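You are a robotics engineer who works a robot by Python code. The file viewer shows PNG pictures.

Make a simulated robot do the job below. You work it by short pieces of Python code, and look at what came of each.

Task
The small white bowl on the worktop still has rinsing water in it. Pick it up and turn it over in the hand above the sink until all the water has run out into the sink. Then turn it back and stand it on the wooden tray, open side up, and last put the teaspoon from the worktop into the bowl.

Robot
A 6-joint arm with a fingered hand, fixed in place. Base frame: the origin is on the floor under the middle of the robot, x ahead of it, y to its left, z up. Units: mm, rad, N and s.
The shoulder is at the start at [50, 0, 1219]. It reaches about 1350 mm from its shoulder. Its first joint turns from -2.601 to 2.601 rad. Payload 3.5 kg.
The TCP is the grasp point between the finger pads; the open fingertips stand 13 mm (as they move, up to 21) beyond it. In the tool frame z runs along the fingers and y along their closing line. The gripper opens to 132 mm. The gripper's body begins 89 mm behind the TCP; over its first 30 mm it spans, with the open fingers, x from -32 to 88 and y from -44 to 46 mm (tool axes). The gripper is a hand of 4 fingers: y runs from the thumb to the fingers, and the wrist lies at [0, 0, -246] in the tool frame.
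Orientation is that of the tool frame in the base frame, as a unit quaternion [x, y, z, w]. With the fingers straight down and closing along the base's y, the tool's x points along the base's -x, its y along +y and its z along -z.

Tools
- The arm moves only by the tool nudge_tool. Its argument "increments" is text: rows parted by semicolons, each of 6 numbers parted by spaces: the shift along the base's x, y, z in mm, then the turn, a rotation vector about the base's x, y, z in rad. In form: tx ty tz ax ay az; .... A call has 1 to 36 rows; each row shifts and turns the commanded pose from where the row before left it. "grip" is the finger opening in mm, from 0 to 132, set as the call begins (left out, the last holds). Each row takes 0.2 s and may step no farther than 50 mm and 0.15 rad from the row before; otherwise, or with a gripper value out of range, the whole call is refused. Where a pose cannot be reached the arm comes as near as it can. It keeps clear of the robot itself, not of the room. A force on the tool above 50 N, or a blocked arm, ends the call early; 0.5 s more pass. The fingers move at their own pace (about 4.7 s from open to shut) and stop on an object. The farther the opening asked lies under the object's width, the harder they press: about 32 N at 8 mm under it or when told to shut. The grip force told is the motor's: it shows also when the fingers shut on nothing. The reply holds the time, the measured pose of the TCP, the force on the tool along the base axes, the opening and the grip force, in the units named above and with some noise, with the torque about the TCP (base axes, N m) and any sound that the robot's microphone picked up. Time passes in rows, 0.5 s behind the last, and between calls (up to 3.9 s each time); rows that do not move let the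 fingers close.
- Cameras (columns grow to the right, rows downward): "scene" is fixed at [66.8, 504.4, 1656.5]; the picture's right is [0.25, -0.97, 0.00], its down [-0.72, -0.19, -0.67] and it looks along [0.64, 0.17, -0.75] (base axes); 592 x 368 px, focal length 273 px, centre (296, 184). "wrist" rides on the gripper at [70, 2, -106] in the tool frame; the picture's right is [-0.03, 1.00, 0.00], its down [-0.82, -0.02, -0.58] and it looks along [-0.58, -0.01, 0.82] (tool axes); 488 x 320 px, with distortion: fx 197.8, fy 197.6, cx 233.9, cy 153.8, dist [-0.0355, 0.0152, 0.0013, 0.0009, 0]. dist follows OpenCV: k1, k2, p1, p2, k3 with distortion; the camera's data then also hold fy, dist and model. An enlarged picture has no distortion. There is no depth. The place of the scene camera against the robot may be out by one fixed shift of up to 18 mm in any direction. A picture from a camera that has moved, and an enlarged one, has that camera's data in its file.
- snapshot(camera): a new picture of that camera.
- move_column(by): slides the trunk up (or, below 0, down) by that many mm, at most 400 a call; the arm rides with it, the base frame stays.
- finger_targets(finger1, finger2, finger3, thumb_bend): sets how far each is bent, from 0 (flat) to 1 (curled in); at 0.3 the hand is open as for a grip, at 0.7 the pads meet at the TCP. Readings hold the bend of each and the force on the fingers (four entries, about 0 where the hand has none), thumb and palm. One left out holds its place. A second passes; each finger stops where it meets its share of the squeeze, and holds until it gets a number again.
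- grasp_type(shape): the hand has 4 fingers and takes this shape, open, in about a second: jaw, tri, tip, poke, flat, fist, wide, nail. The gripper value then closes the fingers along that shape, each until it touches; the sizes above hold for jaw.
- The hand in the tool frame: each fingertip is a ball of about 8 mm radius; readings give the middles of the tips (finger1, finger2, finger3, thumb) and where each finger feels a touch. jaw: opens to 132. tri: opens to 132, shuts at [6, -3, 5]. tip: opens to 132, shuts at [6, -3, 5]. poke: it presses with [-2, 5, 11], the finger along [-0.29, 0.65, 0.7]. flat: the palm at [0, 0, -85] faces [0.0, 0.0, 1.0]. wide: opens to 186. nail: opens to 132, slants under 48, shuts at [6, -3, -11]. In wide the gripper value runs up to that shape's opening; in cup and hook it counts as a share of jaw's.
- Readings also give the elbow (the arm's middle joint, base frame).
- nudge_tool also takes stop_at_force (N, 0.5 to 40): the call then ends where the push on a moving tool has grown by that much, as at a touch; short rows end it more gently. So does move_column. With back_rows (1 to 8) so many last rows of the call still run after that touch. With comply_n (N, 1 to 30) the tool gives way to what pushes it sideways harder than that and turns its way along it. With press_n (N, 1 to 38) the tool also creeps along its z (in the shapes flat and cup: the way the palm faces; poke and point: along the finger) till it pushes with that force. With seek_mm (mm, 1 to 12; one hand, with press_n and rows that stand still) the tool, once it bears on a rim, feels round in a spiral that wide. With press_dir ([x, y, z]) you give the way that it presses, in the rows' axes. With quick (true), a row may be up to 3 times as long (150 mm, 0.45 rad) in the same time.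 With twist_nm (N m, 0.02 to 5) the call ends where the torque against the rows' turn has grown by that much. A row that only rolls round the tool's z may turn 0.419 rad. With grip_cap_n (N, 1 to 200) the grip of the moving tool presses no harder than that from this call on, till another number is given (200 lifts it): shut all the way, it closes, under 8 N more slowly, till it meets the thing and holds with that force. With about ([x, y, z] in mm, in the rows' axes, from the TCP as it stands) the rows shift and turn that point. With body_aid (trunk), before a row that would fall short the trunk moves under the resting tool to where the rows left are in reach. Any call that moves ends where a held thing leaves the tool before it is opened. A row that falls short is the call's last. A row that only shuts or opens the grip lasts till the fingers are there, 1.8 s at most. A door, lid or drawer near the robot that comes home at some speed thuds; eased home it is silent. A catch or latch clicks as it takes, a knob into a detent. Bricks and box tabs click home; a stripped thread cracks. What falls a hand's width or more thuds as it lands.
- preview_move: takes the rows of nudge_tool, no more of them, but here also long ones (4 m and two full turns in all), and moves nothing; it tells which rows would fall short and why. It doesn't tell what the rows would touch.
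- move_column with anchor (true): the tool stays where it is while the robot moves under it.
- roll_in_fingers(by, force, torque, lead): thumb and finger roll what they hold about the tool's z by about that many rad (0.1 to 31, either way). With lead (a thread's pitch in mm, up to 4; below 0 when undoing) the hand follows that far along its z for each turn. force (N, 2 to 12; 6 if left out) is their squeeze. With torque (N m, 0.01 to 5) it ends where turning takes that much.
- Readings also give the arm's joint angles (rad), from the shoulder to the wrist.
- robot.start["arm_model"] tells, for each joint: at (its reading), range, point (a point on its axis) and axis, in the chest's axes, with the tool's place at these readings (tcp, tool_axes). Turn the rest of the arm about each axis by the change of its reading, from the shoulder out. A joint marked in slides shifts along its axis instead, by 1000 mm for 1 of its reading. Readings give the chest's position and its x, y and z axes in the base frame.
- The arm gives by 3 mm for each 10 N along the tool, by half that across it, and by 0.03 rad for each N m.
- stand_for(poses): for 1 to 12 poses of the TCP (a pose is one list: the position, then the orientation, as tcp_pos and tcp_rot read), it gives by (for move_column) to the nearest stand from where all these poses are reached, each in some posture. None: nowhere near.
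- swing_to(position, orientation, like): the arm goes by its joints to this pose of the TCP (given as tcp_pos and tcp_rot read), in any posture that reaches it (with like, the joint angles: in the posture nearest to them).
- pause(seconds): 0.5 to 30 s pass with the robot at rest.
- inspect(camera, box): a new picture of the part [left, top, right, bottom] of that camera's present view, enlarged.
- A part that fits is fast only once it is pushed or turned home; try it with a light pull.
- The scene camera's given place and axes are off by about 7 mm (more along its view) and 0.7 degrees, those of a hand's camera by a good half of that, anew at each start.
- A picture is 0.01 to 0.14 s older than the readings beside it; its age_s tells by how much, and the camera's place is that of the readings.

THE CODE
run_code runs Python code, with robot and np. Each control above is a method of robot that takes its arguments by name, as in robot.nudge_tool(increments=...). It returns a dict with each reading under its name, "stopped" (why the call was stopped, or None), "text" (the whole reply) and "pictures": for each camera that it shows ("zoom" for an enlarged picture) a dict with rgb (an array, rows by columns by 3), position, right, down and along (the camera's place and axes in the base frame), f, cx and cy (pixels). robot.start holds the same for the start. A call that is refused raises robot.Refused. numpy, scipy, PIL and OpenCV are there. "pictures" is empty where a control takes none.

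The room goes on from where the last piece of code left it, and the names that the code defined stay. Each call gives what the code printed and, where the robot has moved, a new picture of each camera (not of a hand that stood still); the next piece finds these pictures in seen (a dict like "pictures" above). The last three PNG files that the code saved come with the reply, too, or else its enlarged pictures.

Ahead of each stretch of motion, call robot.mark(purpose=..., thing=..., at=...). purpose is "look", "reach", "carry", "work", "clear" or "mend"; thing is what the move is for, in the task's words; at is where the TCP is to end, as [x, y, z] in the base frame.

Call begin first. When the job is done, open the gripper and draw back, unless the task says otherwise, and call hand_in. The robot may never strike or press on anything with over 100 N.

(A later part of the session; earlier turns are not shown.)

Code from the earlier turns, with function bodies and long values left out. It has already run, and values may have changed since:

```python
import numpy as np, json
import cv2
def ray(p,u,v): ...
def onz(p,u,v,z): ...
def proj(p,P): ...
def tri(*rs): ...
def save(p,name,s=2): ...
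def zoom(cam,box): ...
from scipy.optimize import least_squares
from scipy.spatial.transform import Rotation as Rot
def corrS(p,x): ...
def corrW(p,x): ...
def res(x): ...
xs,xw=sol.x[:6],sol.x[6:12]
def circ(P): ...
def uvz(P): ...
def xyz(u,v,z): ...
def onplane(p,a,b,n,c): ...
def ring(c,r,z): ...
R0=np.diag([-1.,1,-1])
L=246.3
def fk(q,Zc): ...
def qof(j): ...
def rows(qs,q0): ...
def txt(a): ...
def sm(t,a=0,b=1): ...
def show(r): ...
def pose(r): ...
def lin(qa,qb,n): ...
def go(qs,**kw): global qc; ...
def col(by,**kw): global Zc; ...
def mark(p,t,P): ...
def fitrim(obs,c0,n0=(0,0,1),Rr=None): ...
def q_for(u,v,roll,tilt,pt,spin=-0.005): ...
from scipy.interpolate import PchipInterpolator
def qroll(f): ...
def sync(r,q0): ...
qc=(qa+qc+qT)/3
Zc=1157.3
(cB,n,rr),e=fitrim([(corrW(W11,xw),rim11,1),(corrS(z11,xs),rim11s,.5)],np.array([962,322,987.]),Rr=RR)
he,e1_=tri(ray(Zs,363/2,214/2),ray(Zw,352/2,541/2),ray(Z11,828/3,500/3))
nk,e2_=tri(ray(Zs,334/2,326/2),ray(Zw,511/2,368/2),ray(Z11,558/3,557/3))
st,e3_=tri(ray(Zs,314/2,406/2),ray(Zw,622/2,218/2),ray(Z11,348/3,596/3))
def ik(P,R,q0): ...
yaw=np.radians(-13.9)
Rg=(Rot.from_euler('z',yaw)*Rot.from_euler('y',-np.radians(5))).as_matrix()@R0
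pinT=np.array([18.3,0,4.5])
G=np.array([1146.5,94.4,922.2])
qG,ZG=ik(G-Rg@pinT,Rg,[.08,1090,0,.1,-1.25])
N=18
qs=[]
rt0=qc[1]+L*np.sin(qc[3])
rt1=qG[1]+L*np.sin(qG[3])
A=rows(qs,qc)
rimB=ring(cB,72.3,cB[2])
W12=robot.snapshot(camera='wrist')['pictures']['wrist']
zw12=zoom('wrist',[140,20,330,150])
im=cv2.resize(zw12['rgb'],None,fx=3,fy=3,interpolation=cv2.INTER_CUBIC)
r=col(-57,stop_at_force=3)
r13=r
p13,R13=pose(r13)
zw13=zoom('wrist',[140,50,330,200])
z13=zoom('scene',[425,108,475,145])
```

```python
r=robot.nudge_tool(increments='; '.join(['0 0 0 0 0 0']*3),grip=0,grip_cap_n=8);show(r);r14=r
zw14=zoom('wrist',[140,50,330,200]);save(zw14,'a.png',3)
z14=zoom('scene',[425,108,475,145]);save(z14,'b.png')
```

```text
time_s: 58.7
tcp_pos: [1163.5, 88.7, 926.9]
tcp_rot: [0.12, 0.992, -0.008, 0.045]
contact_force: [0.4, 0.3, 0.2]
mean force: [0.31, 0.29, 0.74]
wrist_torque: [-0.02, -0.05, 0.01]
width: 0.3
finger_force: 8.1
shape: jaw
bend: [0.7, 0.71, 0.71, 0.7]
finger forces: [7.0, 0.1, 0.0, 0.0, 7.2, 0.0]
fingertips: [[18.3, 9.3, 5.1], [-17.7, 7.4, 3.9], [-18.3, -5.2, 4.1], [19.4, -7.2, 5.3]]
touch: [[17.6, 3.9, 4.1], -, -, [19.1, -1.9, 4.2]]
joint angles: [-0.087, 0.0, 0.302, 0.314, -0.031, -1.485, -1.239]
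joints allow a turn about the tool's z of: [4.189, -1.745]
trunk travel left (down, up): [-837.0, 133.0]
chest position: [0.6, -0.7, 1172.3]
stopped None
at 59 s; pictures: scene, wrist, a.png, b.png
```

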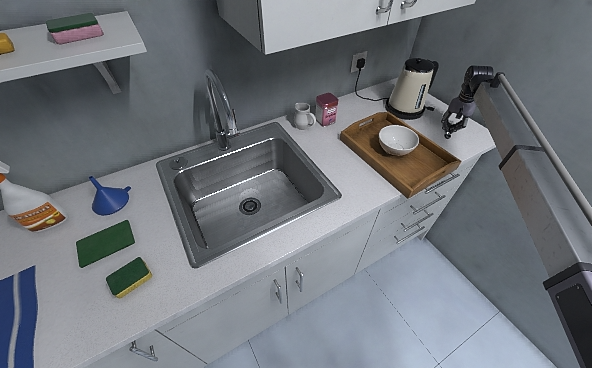

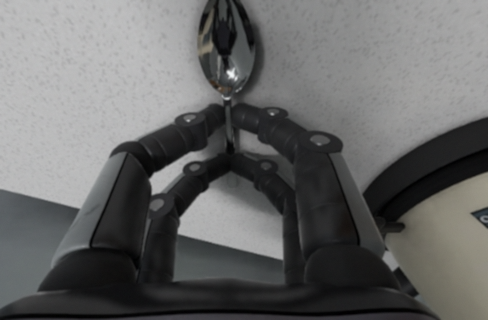

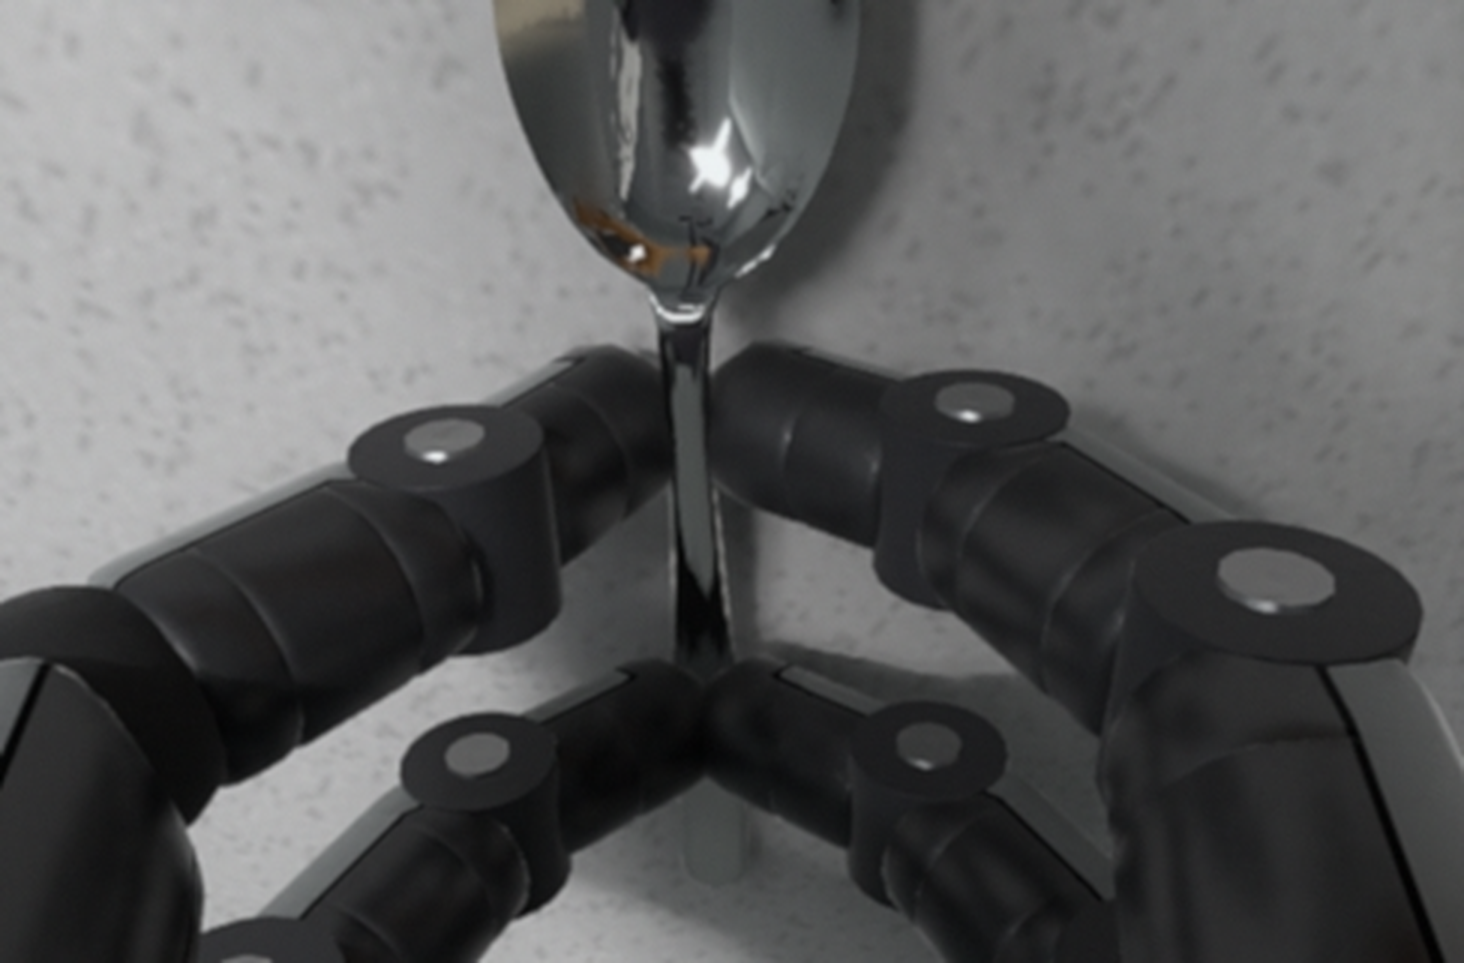

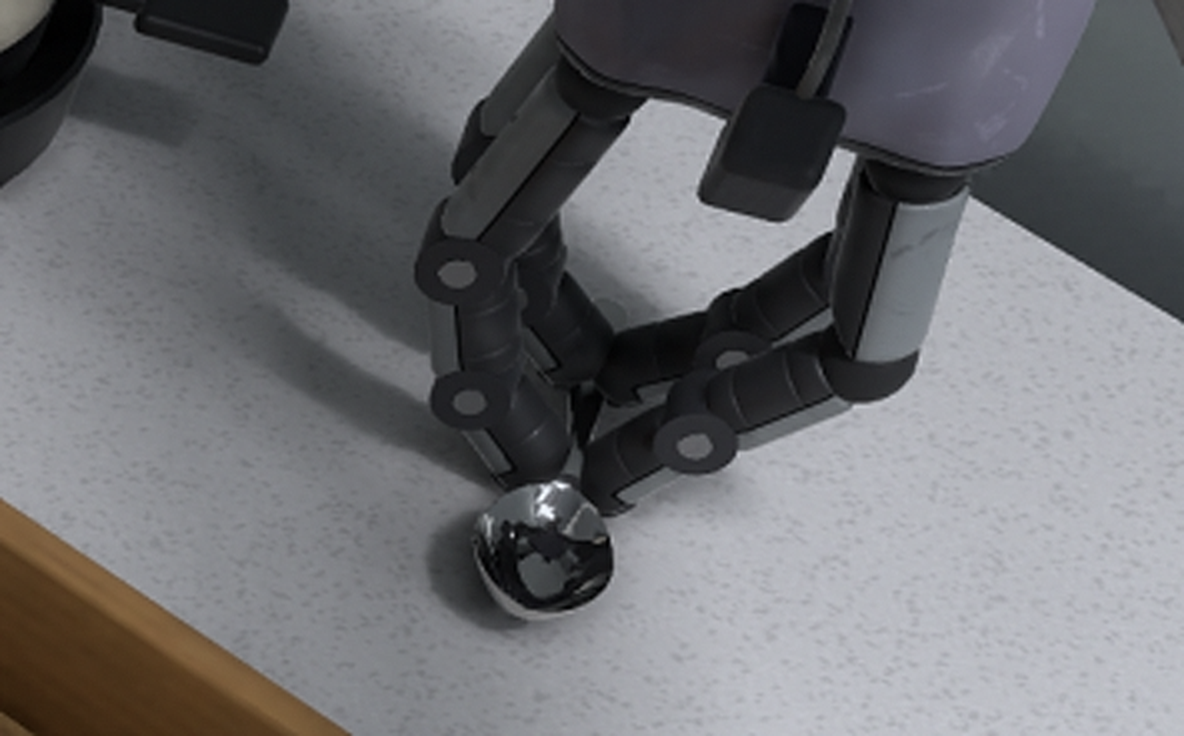

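```python
mark('carry','teaspoon',fk(qc,Zc+80)[0])
r=col(80);show(r);r15=r
zw15=zoom('wrist',[140,50,330,200]);save(zw15,'a.png',3)
z15=zoom('scene',[430,85,490,135]);save(z15,'b.png')
```

```text
time_s: 60.2
tcp_pos: [1163.3, 89.0, 1007.3]
tcp_rot: [0.121, 0.992, -0.006, 0.044]
contact_force: [-1.1, 0.4, -0.2]
wrist_torque: [-0.02, 0.01, -0.02]
width: 0.3
finger_force: 7.8
shape: jaw
bend: [0.72, 0.71, 0.71, 0.7]
finger forces: [0.0, 0.1, 0.1, 0.0, 0.1, 0.0]
fingertips: [[18.0, 4.0, 3.2], [-17.7, 7.4, 3.9], [-18.3, -5.2, 4.1], [19.0, -4.6, 3.2]]
joint angles: [-0.087, 0.0, 0.302, 0.314, -0.031, -1.487, -1.239]
trunk travel left (down, up): [-917.0, 53.0]
chest position: [0.1, -0.3, 1253.3]
stopped None
at 60 s; pictures: scene, wrist, a.png, b.png
```

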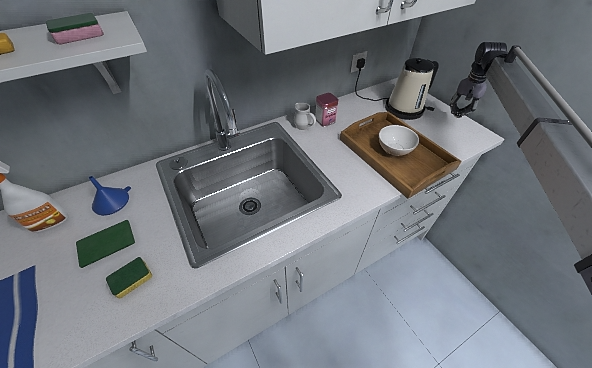

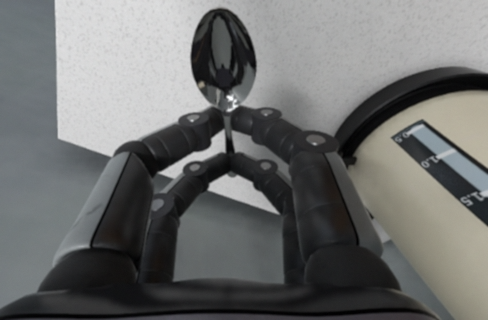

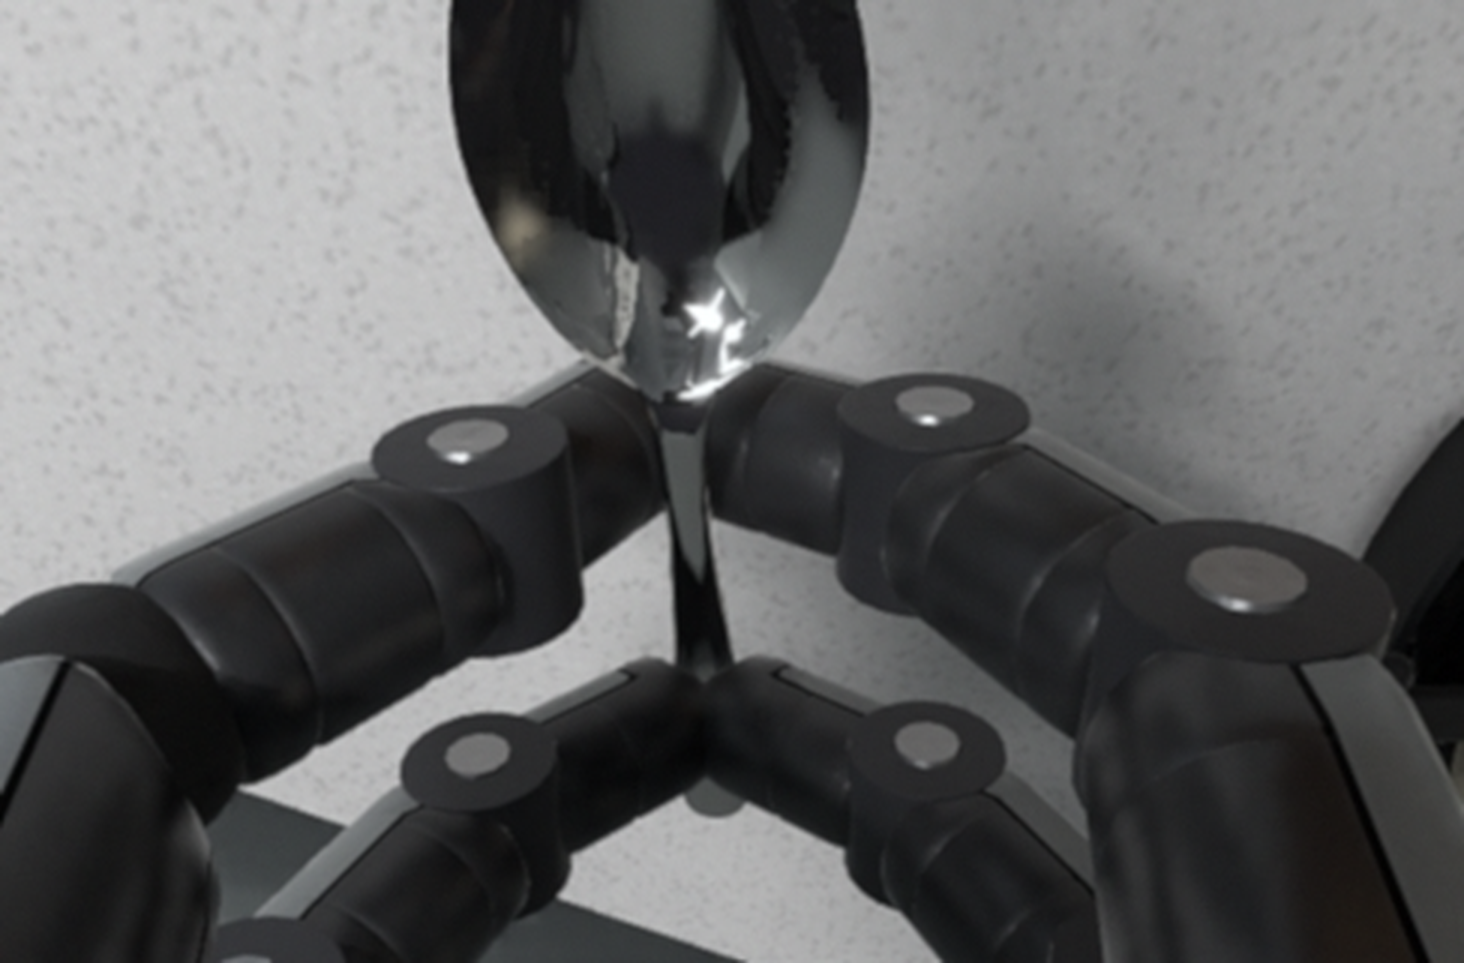

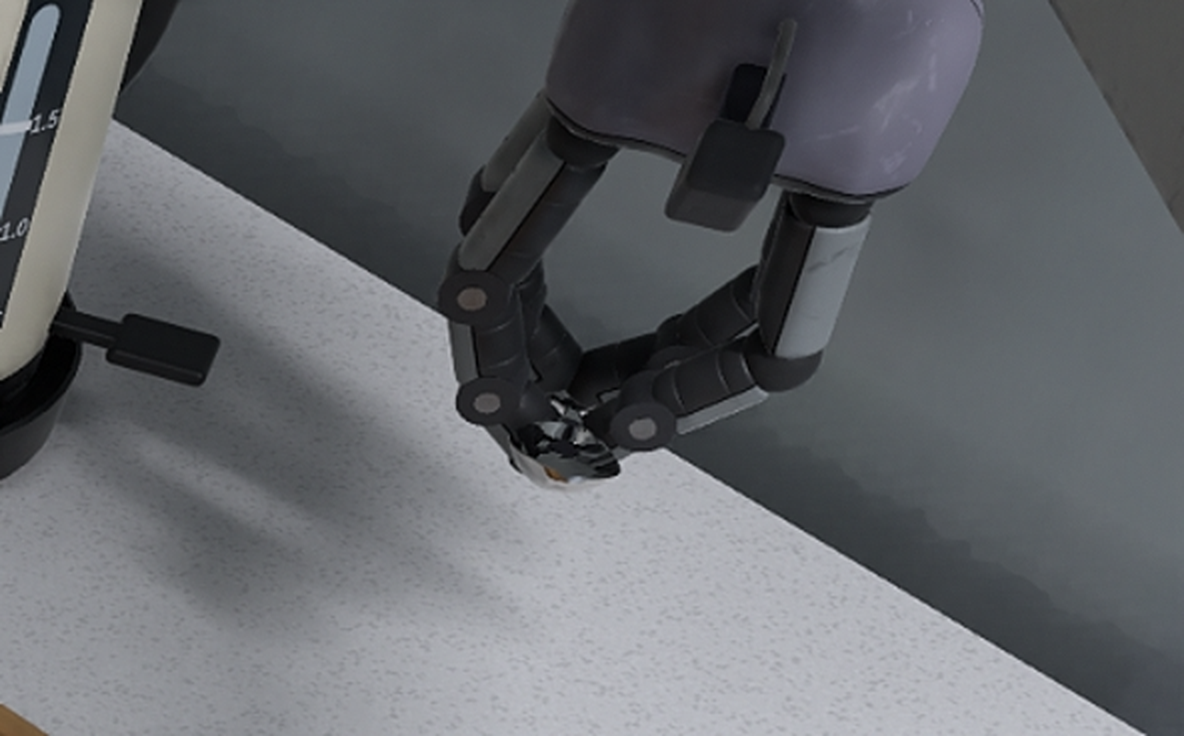

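```python
p15,R15=pose(r15);W15=robot.snapshot(camera='wrist')['pictures']['wrist']
zz=zoom('wrist',[80,0,380,197]);save(zz,'a.png',3)
Z15=corrW(zw15,xw)
sp=np.array([[-52,12.8],[0,12.3],[93,2.2],[-27,11.5]])
def sp2T(x,P):
    P=np.atleast_2d(P);a=x[2] # a: head up
    s=P[:,0]*np.cos(a)+(P[:,1]-12.3)*np.sin(a);h=-P[:,0]*np.sin(a)+(P[:,1]-12.3)*np.cos(a)
    return np.c_[x[0]-s,np.full(len(P),0.5),x[1]-h]
# head width from the picture before the lift
Z12=corrW(zw12,xw);hw=np.linalg.norm(onz(Z12,539/3,70/3,922.5)-onz(Z12,828/3,60/3,922.5));print('head width',hw)
def f(x):
    P=p15+sp2T(x,sp)@R15.T
    o=[proj(corrW(W15,xw),P[0])[0,1]-8, (proj(Z15,P[1])[0,1]-410/3)/2.1,(proj(Z15,P[2])[0,1]-817/3)/2.1]
    w=np.linalg.norm(proj(Z15,P[3]+R15[:,1]*hw/2)-proj(Z15,P[3]-R15[:,1]*hw/2));o.append((w-420/3)/2.1)
    return o
s=least_squares(f,[32,0,.2]);print(s.x.tolist(),np.degrees(s.x[2]),s.fun);xsp=s.x
topS=np.array([[0,12.3],[4,13],[10,13],[20,11.5],[32,9],[48,5.3],[55,4],[65,2.3],[79,2],[93,2.2]])
print(sp2T(xsp,topS),sp2T(xsp,sp))
```

```text
head width 28.049169172788776
[23.933750358526837, -7.792996170894232, 0.37249999721305926] 21.342677708943224 [-1.3  2.7 -1.2 -2.3]
[[ 23.9   0.5  -7.8]
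 [ 20.    0.5  -7. ]
 [ 14.4   0.5  -4.8]
 [  5.6   0.5   0.2]
 [ -4.7   0.5   6.9]
 [-18.2   0.5  16.2]
 [-24.3   0.5  20. ]
 [-33.    0.5  25.2]
 [-45.9   0.5  30.6]
 [-59.    0.5  35.5]] [[ 72.2   0.5 -27.2]
 [ 23.9   0.5  -7.8]
 [-59.    0.5  35.5]
 [ 49.4   0.5 -16.9]]
at 60 s; pictures: a.png
```

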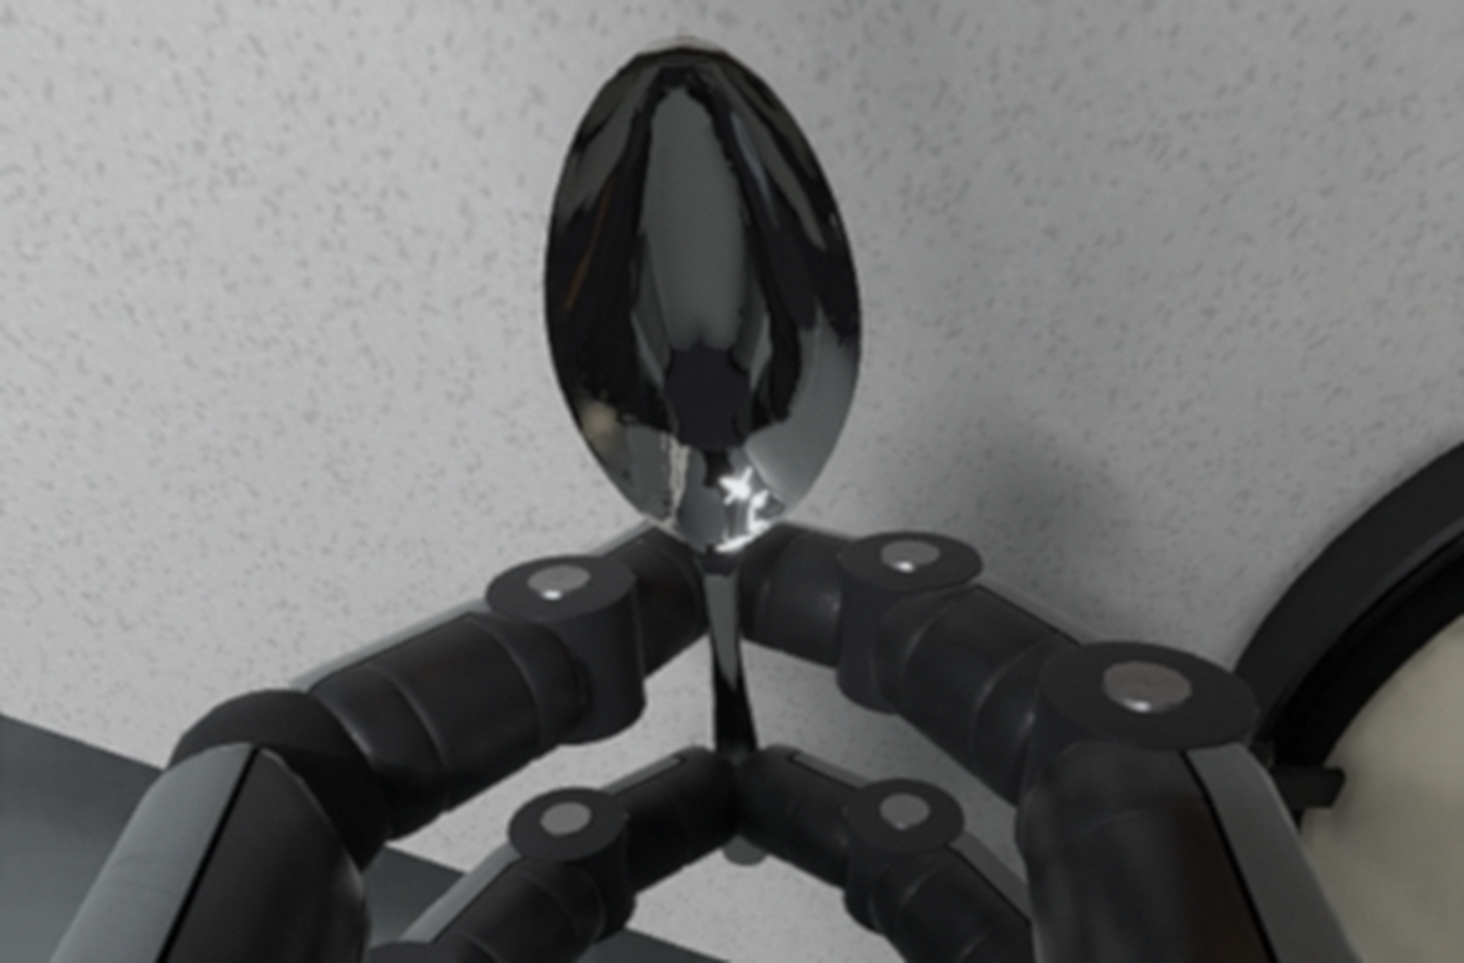

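```python
zF=cB[2]-66.5
inner=np.array([[0,9.5],[28,10],[37,15],[44,20],[50,25],[59,35],[65.5,45],[69,55],[70.3,66],[72.3,68.5],[74.5,66.5]])
tt=np.linspace(0,len(inner)-1,300);innerD=np.c_[np.interp(tt,range(len(inner)),inner[:,0]),np.interp(tt,range(len(inner)),inner[:,1])]
def dbowl(P):
    rh=np.c_[np.linalg.norm(P[:,:2]-cB[:2],axis=1),P[:,2]-zF];return np.linalg.norm(rh[:,None]-innerD,axis=2).min(1)
def gapz(P):
    rr=np.linalg.norm(P[:,:2]-cB[:2],axis=1);return P[:,2]-zF-np.where(rr<74.5,np.interp(rr,inner[:,0],inner[:,1]),0)
und=np.array([[-52,11.5],[-46,6],[-38,2],[-26,0],[-14,2],[-6,6],[0,10],[10,10.5],[20,9],[32,6.5],[48,3],[65,.5],[79,0],[93,.5]])
ss=np.arange(-52,93.1,1);undD=np.c_[ss,np.interp(ss,*und.T)]
def fingers(op):
    J=np.array([[8+op/2,4,8],[27+op*.4,-12,9.5],[39+op*.32,-43,11],[34,-90,12],[34,-130,13]]);t=np.linspace(0,4,41)
    J=np.c_[[np.interp(t,range(5),J[:,k]) for k in range(3)]].T
    return np.vstack([np.c_[np.full(41,a),b*J[:,0],J[:,1]] for a in(-18.5,18.5) for b in(-1,1)]),np.tile(J[:,2],4)
azP=np.arctan2(cB[1],cB[0]-50);rP=np.hypot(cB[1],cB[0]-50)
F,Fr=fingers(18)
for td in (38,42,45,48):
  for off in (10,20,30,40):
    t=np.radians(td);q=np.array([azP,rP+off-L*np.sin(t),0,t,-np.pi/2]);p,R=fk(q,Zc)
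    g=gapz(p+sp2T(xsp,undD)@R.T);dz=g.min();p2=p-[0,0,dz]
    print(td,off,'down',round(dz),'head gap',round(g[ss<0].min()-dz),'handle gap',round(g[ss>20].min()-dz),'finger clr',round((dbowl(p2+F@R.T)-Fr).min()),'cam z',round((p2+R@[88,0,-95])[2]))
```

```text
38 10 down 72 head gap 0 handle gap 2 finger clr 15 cam z 1007
38 20 down 71 head gap 14 handle gap 0 finger clr 20 cam z 1008
38 30 down 69 head gap 26 handle gap 0 finger clr 15 cam z 1010
38 40 down 67 head gap 32 handle gap 0 finger clr 9 cam z 1012
42 10 down 81 head gap 0 handle gap 9 finger clr 15 cam z 1000
42 20 down 86 head gap 7 handle gap 0 finger clr 15 cam z 995
42 30 down 83 head gap 19 handle gap 0 finger clr 15 cam z 998
42 40 down 80 head gap 26 handle gap 0 finger clr 8 cam z 1001
45 10 down 89 head gap 0 handle gap 13 finger clr 13 cam z 994
45 20 down 98 head gap 3 handle gap 0 finger clr 12 cam z 985
45 30 down 94 head gap 14 handle gap 0 finger clr 15 cam z 989
45 40 down 91 head gap 21 handle gap 0 finger clr 8 cam z 992
48 10 down 97 head gap 0 handle gap 18 finger clr 12 cam z 989
48 20 down 107 head gap 0 handle gap 3 finger clr 10 cam z 978
48 30 down 105 head gap 10 handle gap 0 finger clr 15 cam z 980
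48 40 down 102 head gap 17 handle gap 0 finger clr 8 cam z 984
at 60 s; pictures: none, as the robot has not moved
```

```python
tP=np.radians(44);qP=np.array([azP,rP+17-L*np.sin(tP),0,tP,-np.pi/2])
N=28;qs=[];rt0=qc[1]+L*np.sin(qc[3]);rt1=rP+17
tl_=PchipInterpolator([-.1,0,.3,.62,1,1.1],[qc[3],qc[3],np.radians(19),np.radians(27),tP,tP])
for i in range(1,N+1):
    t=i/N;q=qc+(qP-qc)*sm(t,0,.85);q[3]=tl_(t);q[1]=rt0+(rt1-rt0)*sm(t,0,.85)-L*np.sin(q[3]);qs.append(q)
A=rows(qs,qc)
cl=[dbowl(fk(q,Zc)[0]+sp2T(xsp,undD)@fk(q,Zc)[1].T).min() for q in qs];print(np.array(cl),np.linalg.norm(A[:,:3],axis=1).max())
pv=robot.preview_move(increments=txt(A))['text'];print(pv)
if min(cl)>10 and pv.startswith('every'):
    mark('carry','teaspoon',fk(qP,Zc-94)[0])
    r=go(qs);show(r);r16=r
    zw16=zoom('wrist',[80,0,380,197]);save(zw16,'a.png',3)
    z16=zoom('scene',[365,95,455,165]);save(z16,'b.png')
```

```text
[178.2 173.7 166.6 157.4 146.4 134.  120.5 106.3  91.7  77.   62.2  48.6
  36.1  27.   23.3  27.9  35.6  37.7  41.6  42.9  43.8  45.3  47.5  50.4
  53.2  55.7  57.3  57.9] 19.150546297900373
every row is in reach
fingertips at the last pose, as now bent (base frame): [[965.0, 326.0, 1061.0], [989.0, 338.0, 1085.0], [993.0, 327.0, 1084.0], [968.0, 318.0, 1059.0]]
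time_s: 66.1
tcp_pos: [976.0, 326.2, 1074.8]
tcp_rot: [-0.157, 0.914, 0.062, 0.37]
contact_force: [-0.1, 1.0, 0.1]
wrist_torque: [0.01, -0.02, 0.01]
width: 0.3
finger_force: 8.0
shape: jaw
bend: [0.72, 0.71, 0.71, 0.7]
finger forces: [0.0, 0.0, 0.0, 0.1, 0.1, 0.0]
fingertips: [[18.9, 4.4, 4.7], [-17.7, 7.4, 3.9], [-18.3, -5.2, 4.1], [19.9, -4.9, 4.9]]
joint angles: [-0.34, 0.0, 0.159, 0.171, -0.005, -0.803, -1.569]
joints allow a turn about the tool's z of: [4.538, -1.396]
trunk travel left (down, up): [-917.0, 53.0]
chest position: [0.0, -0.4, 1253.2]
stopped None
at 66 s; pictures: scene, wrist, a.png, b.png
```

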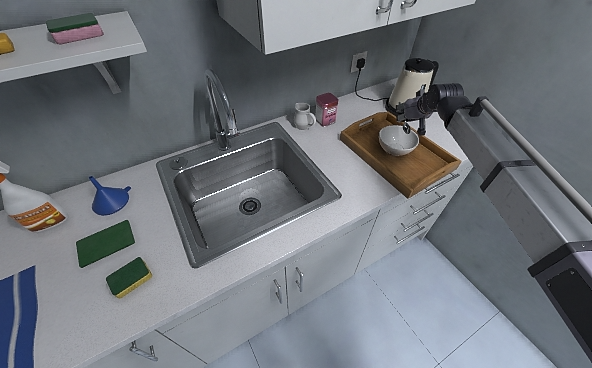

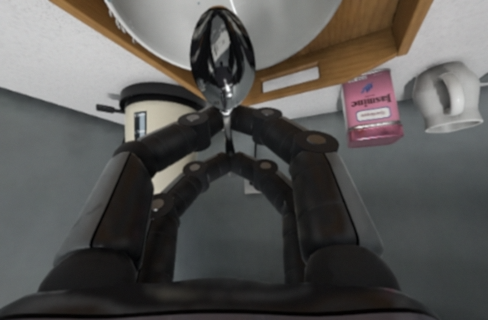

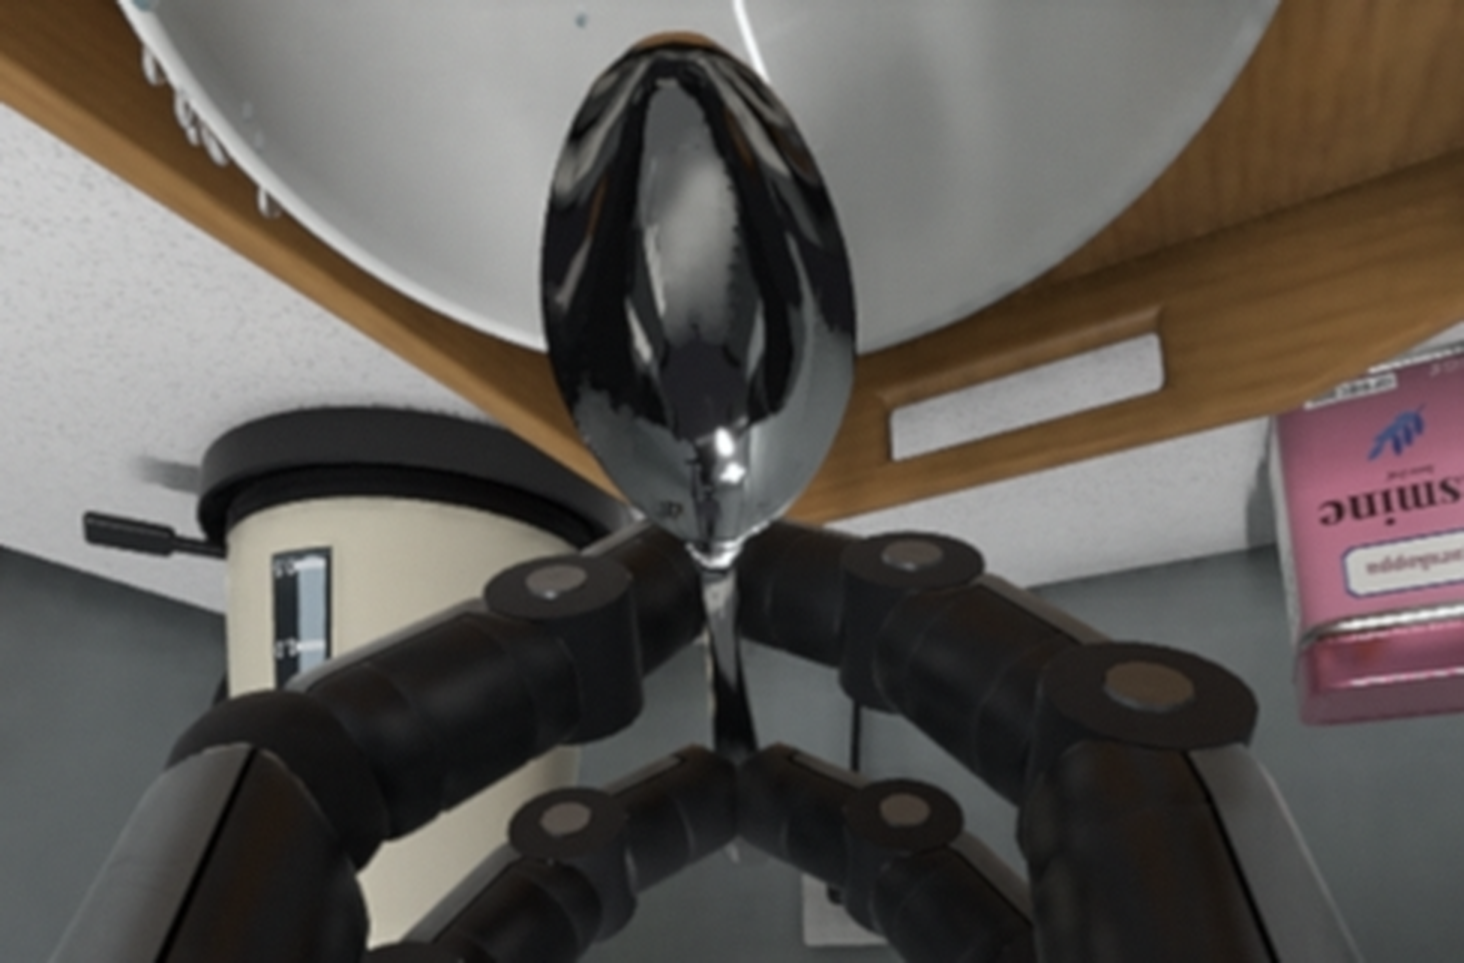

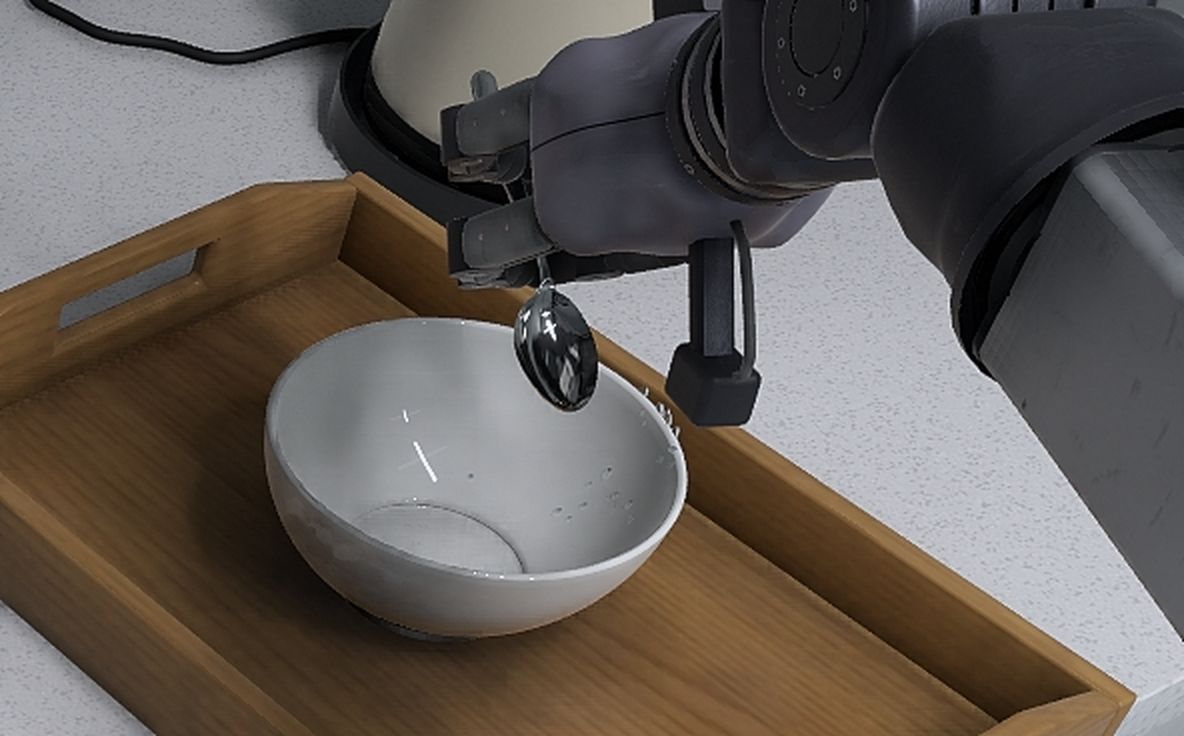

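```python
p16,R16=pose(r16);Z16=corrW(zw16,xw);S16=corrS(z16,xs)
obs=[tri(ray(Z16,675/3,36/3),ray(S16,572/2,409/2)),tri(ray(Z16,714/3,560/3),ray(S16,547/2,284/2)),tri(ray(Z16,745/3,864/3),ray(S16,481/2,70/2))]
print(obs);print(p16+sp2T(xsp,sp[:3])@R16.T)
PT=np.array([R16.T@(o[0]-p16) for o in obs]);print(PT)
x2=least_squares(lambda x:(sp2T(x,sp[:3])-PT)[:,[0,2]].ravel(),xsp).x;print(x2,np.degrees(x2[2]))
for x in (xsp,x2):
    g=gapz(p16+sp2T(x,undD)@R16.T);print(g[ss<0].min(),g[ss>20].min())
dz=min(g.min(),98);print(dz,(dbowl(p16-[0,0,dz]+F@R16.T)-Fr).min())
if 80<dz:
    r=col(-dz,stop_at_force=1.5);show(r);r17=r
    zw17=zoom('wrist',[80,0,380,197]);save(zw17,'a.png',3)
    z17=zoom('scene',[365,110,435,165]);save(z17,'b.png')
```

```text
[(array([ 907.5,  303.8, 1046.3]), [0.09783789419155053, 0.09783789419170805]), (array([ 948.5,  317.8, 1065.3]), [0.5863712887758352, 0.5863712887761842]), (array([1034.1,  348.2, 1091.5]), [0.8499030079952009, 0.8499030079953629])]
[[ 909.1  303.  1044.1]
 [ 954.5  319.1 1063.8]
 [1039.1  349.  1090.3]]
[[ 71.6   1.7 -29.6]
 [ 27.3   1.2 -13.2]
 [-56.3   1.4  31.2]]
[ 25.8 -11.8   0.4] 21.282338959713837
93.32667116953854 94.84184913565512
90.34340258395237 98.72602123314421
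90.34340258395237 13.089417976994667
time_s: 72.3
tcp_pos: [976.6, 325.6, 986.0]
tcp_rot: [-0.157, 0.913, 0.061, 0.371]
contact_force: [1.4, 0.2, -0.4]
wrist_torque: [0.0, -0.02, 0.02]
width: 0.3
finger_force: 8.2
shape: jaw
bend: [0.72, 0.71, 0.71, 0.7]
finger forces: [0.1, 0.0, 0.1, 0.1, 0.1, 0.1]
fingertips: [[17.8, 4.3, 2.8], [-17.7, 7.4, 3.9], [-18.3, -5.2, 4.1], [19.9, -4.9, 4.9]]
joint angles: [-0.339, 0.0, 0.161, 0.171, -0.005, -0.801, -1.569]
trunk travel left (down, up): [-827.0, 143.0]
chest position: [0.1, -0.6, 1162.8]
stopped None
at 72 s; pictures: scene, wrist, a.png, b.png
```

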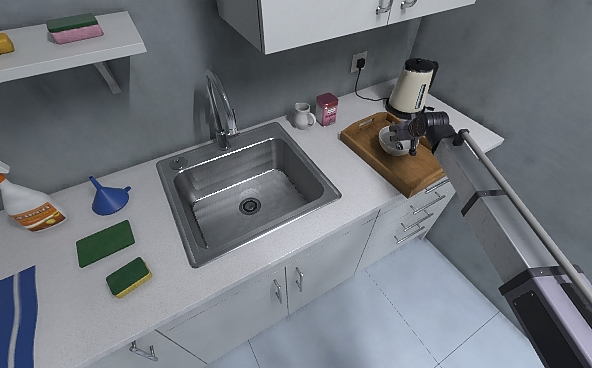

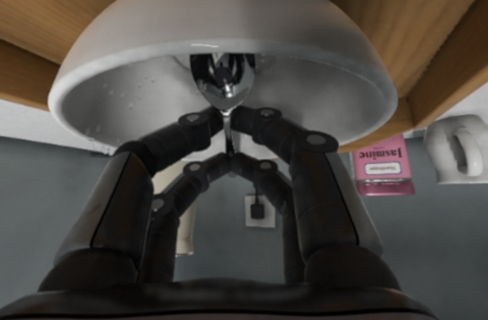

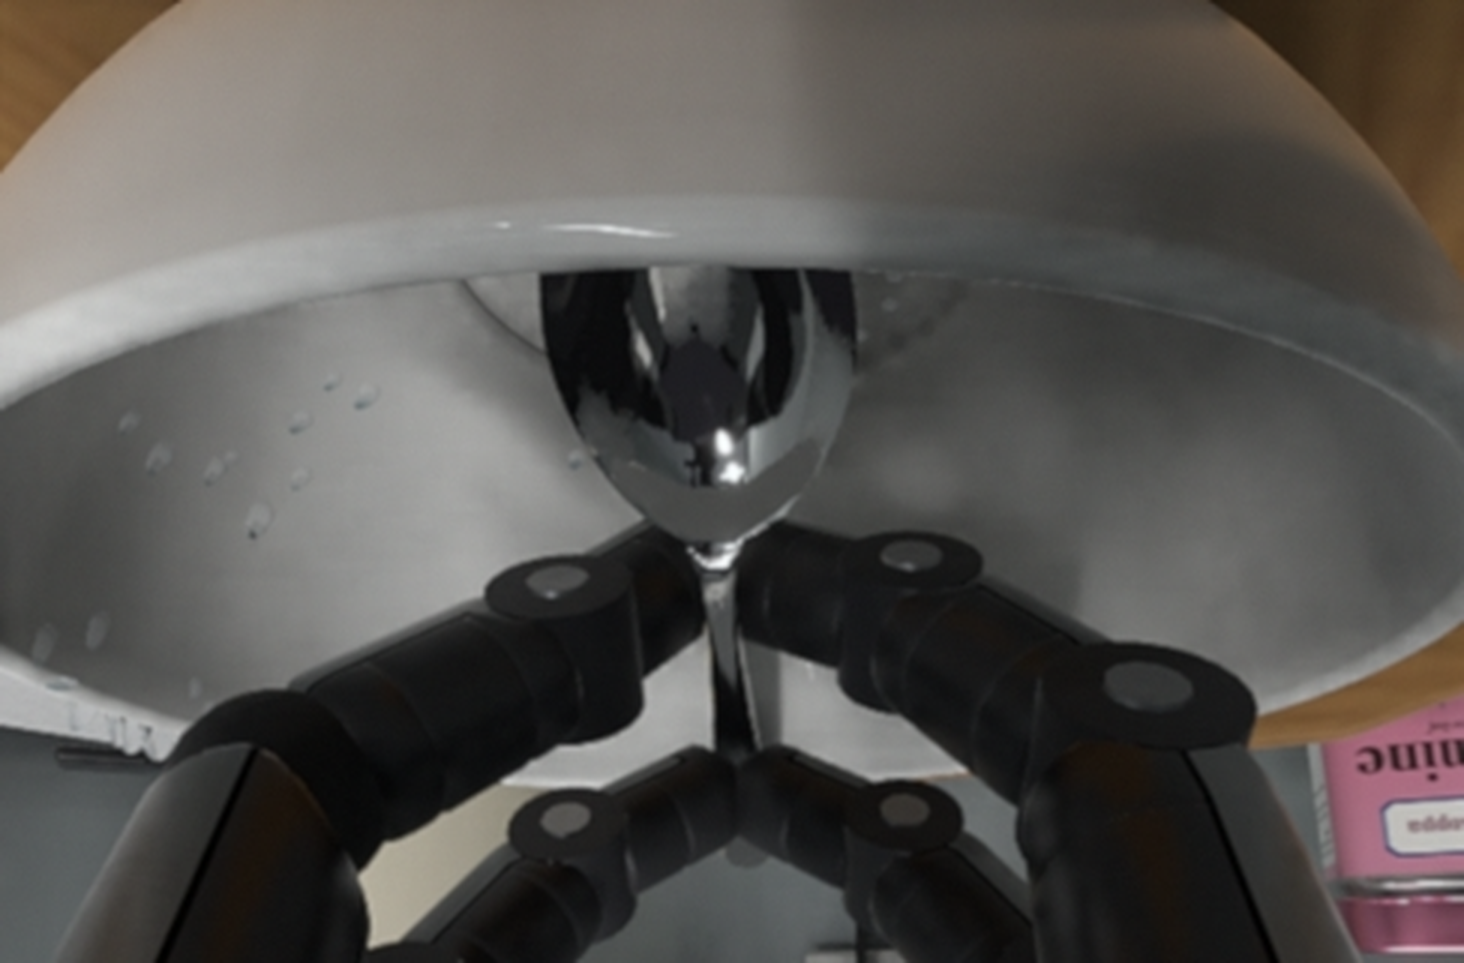

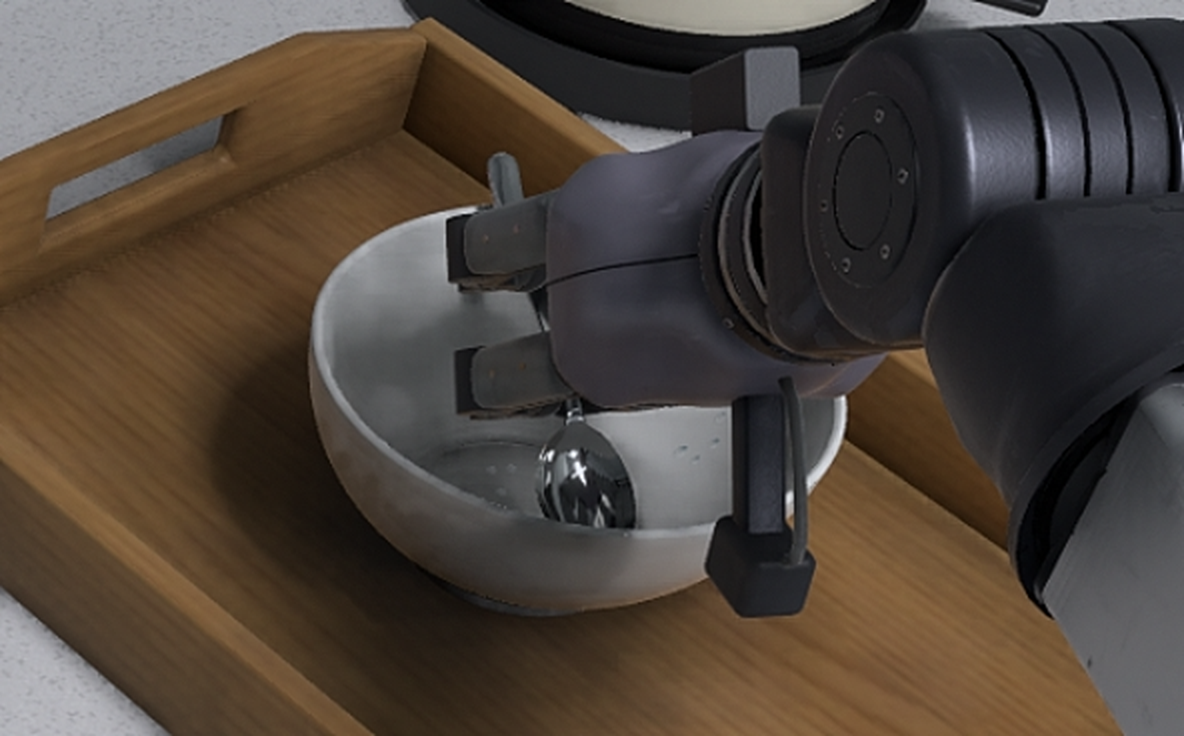

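```python
mark('clear','teaspoon',fk(qc,Zc+100)[0])
r=robot.nudge_tool(increments='0 0 0 0 0 0',grip=22);show(r);r18=r
zw18=zoom('wrist',[80,0,380,197]);save(zw18,'a.png',3)
z18=zoom('scene',[365,110,435,165]);save(z18,'b.png')
```

```text
time_s: 73.3
tcp_pos: [976.5, 325.6, 986.0]
tcp_rot: [-0.157, 0.913, 0.061, 0.371]
contact_force: [0.4, 0.1, -1.1]
mean force: [0.11, 0.09, 0.08]
wrist_torque: [0.02, 0.0, 0.0]
width: 21.1
finger_force: 0.1
shape: jaw
bend: [0.64, 0.64, 0.63, 0.64]
finger forces: [0.1, 0.1, 0.0, 0.0, 0.0, 0.0]
fingertips: [[17.2, 19.6, 5.4], [-18.0, 18.4, 5.3], [-18.7, -18.7, 5.2], [18.9, -19.9, 4.7]]
joint angles: [-0.34, 0.0, 0.161, 0.171, -0.005, -0.801, -1.569]
joints allow a turn about the tool's z of: [4.538, -1.396]
trunk travel left (down, up): [-827.0, 143.0]
chest position: [0.1, -0.6, 1162.8]
stopped None
at 73 s; pictures: scene, wrist, a.png, b.png
```

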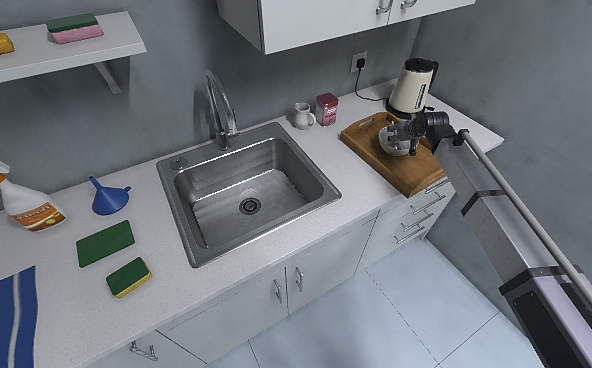

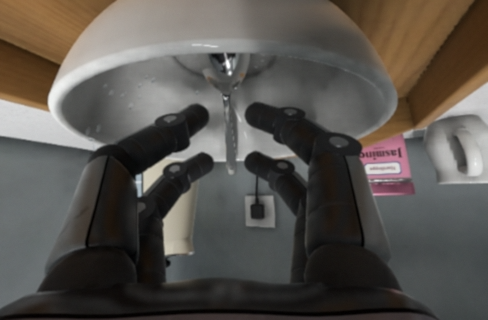

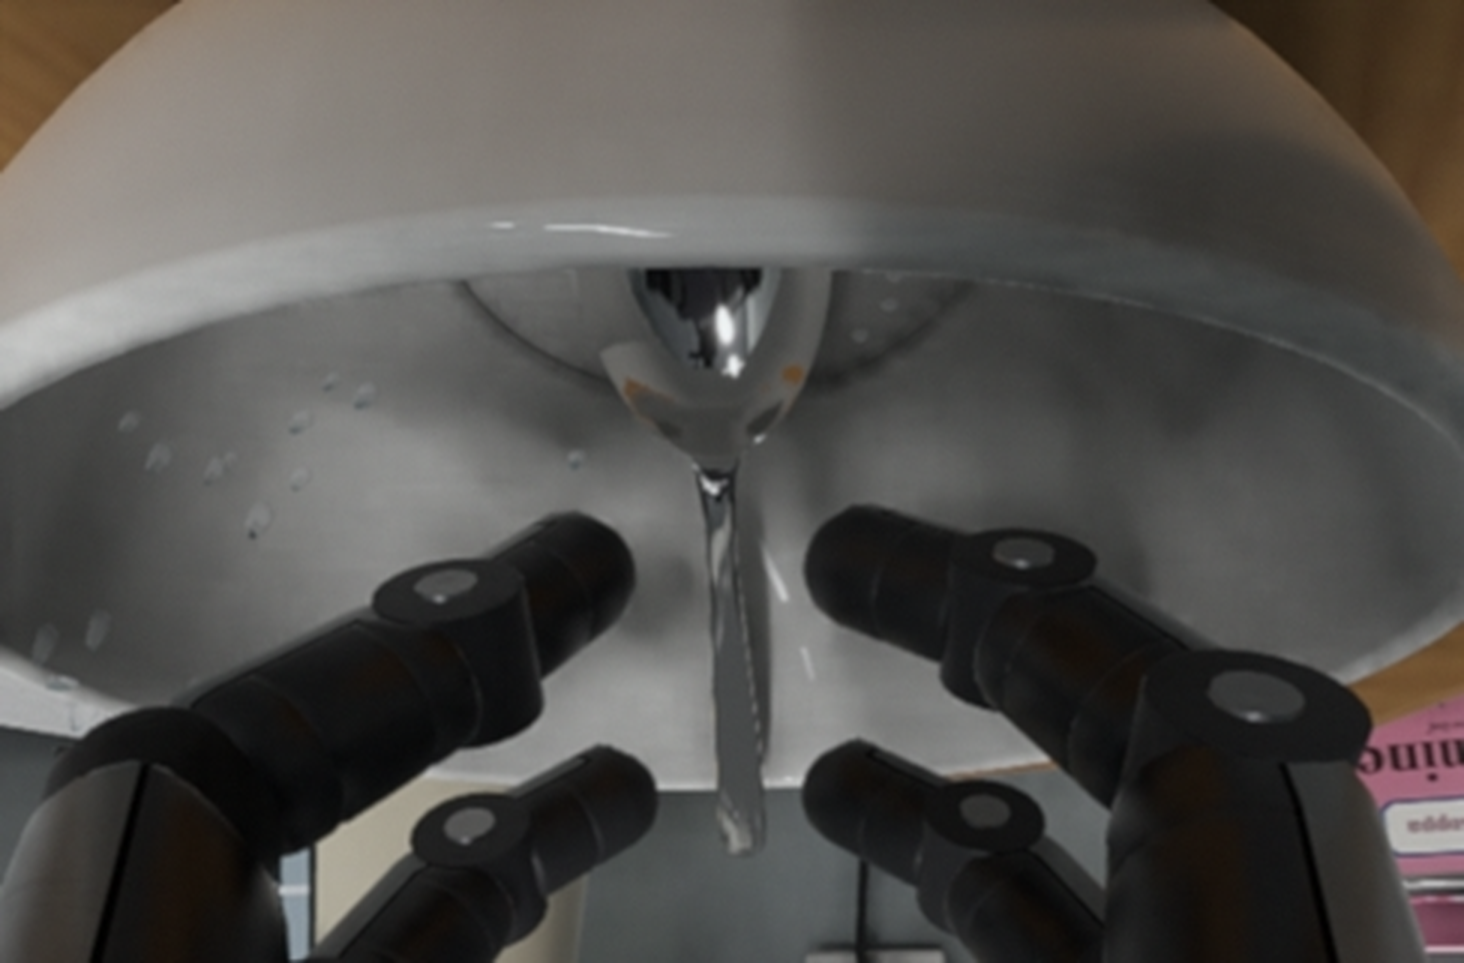

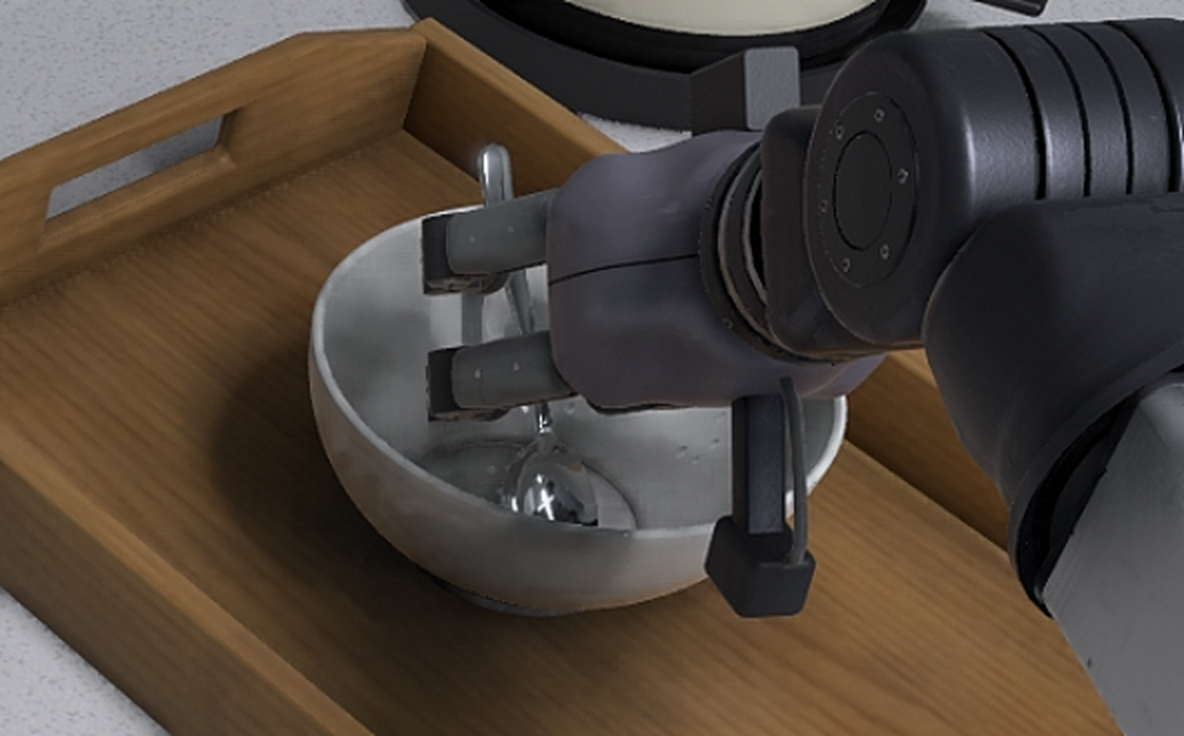

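```python
qE=qc.copy();qE[1]-=130
mark('clear','teaspoon',fk(qE,Zc+110)[0])
r=col(110);print(r['tcp_pos'],r['stopped'])
r=go(lin(qc,qE,14),grip=110);show(r)
zE=zoom('scene',[365,110,435,165]);save(zE,'a.png')
zF2=zoom('scene',[130,30,520,280]);save(zF2,'b.png')
save(robot.snapshot(camera='wrist')['pictures']['wrist'],'c.png',3)
```

```text
[977.3, 325.5, 1095.0] None
time_s: 78.1
tcp_pos: [852.8, 283.5, 1094.8]
tcp_rot: [-0.157, 0.913, 0.061, 0.371]
contact_force: [0.2, 0.5, -0.2]
wrist_torque: [-0.03, 0.02, 0.0]
width: 108.5
finger_force: 0.0
shape: jaw
bend: [0.37, 0.37, 0.37, 0.37]
finger forces: [0.1, 0.1, 0.0, 0.0, 0.0, 0.0]
fingertips: [[18.6, 62.4, 4.7], [-18.1, 62.7, 6.6], [-18.7, -63.6, 4.6], [19.0, -63.3, 6.0]]
joint angles: [-0.34, 0.0, 0.094, 0.106, -0.007, -0.799, -1.567]
joints allow a turn about the tool's z of: [4.538, -1.396]
trunk travel left (down, up): [-937.0, 33.0]
chest position: [-0.1, 0.6, 1271.2]
stopped None
at 78 s; pictures: scene, wrist, a.png, b.png, c.png
```

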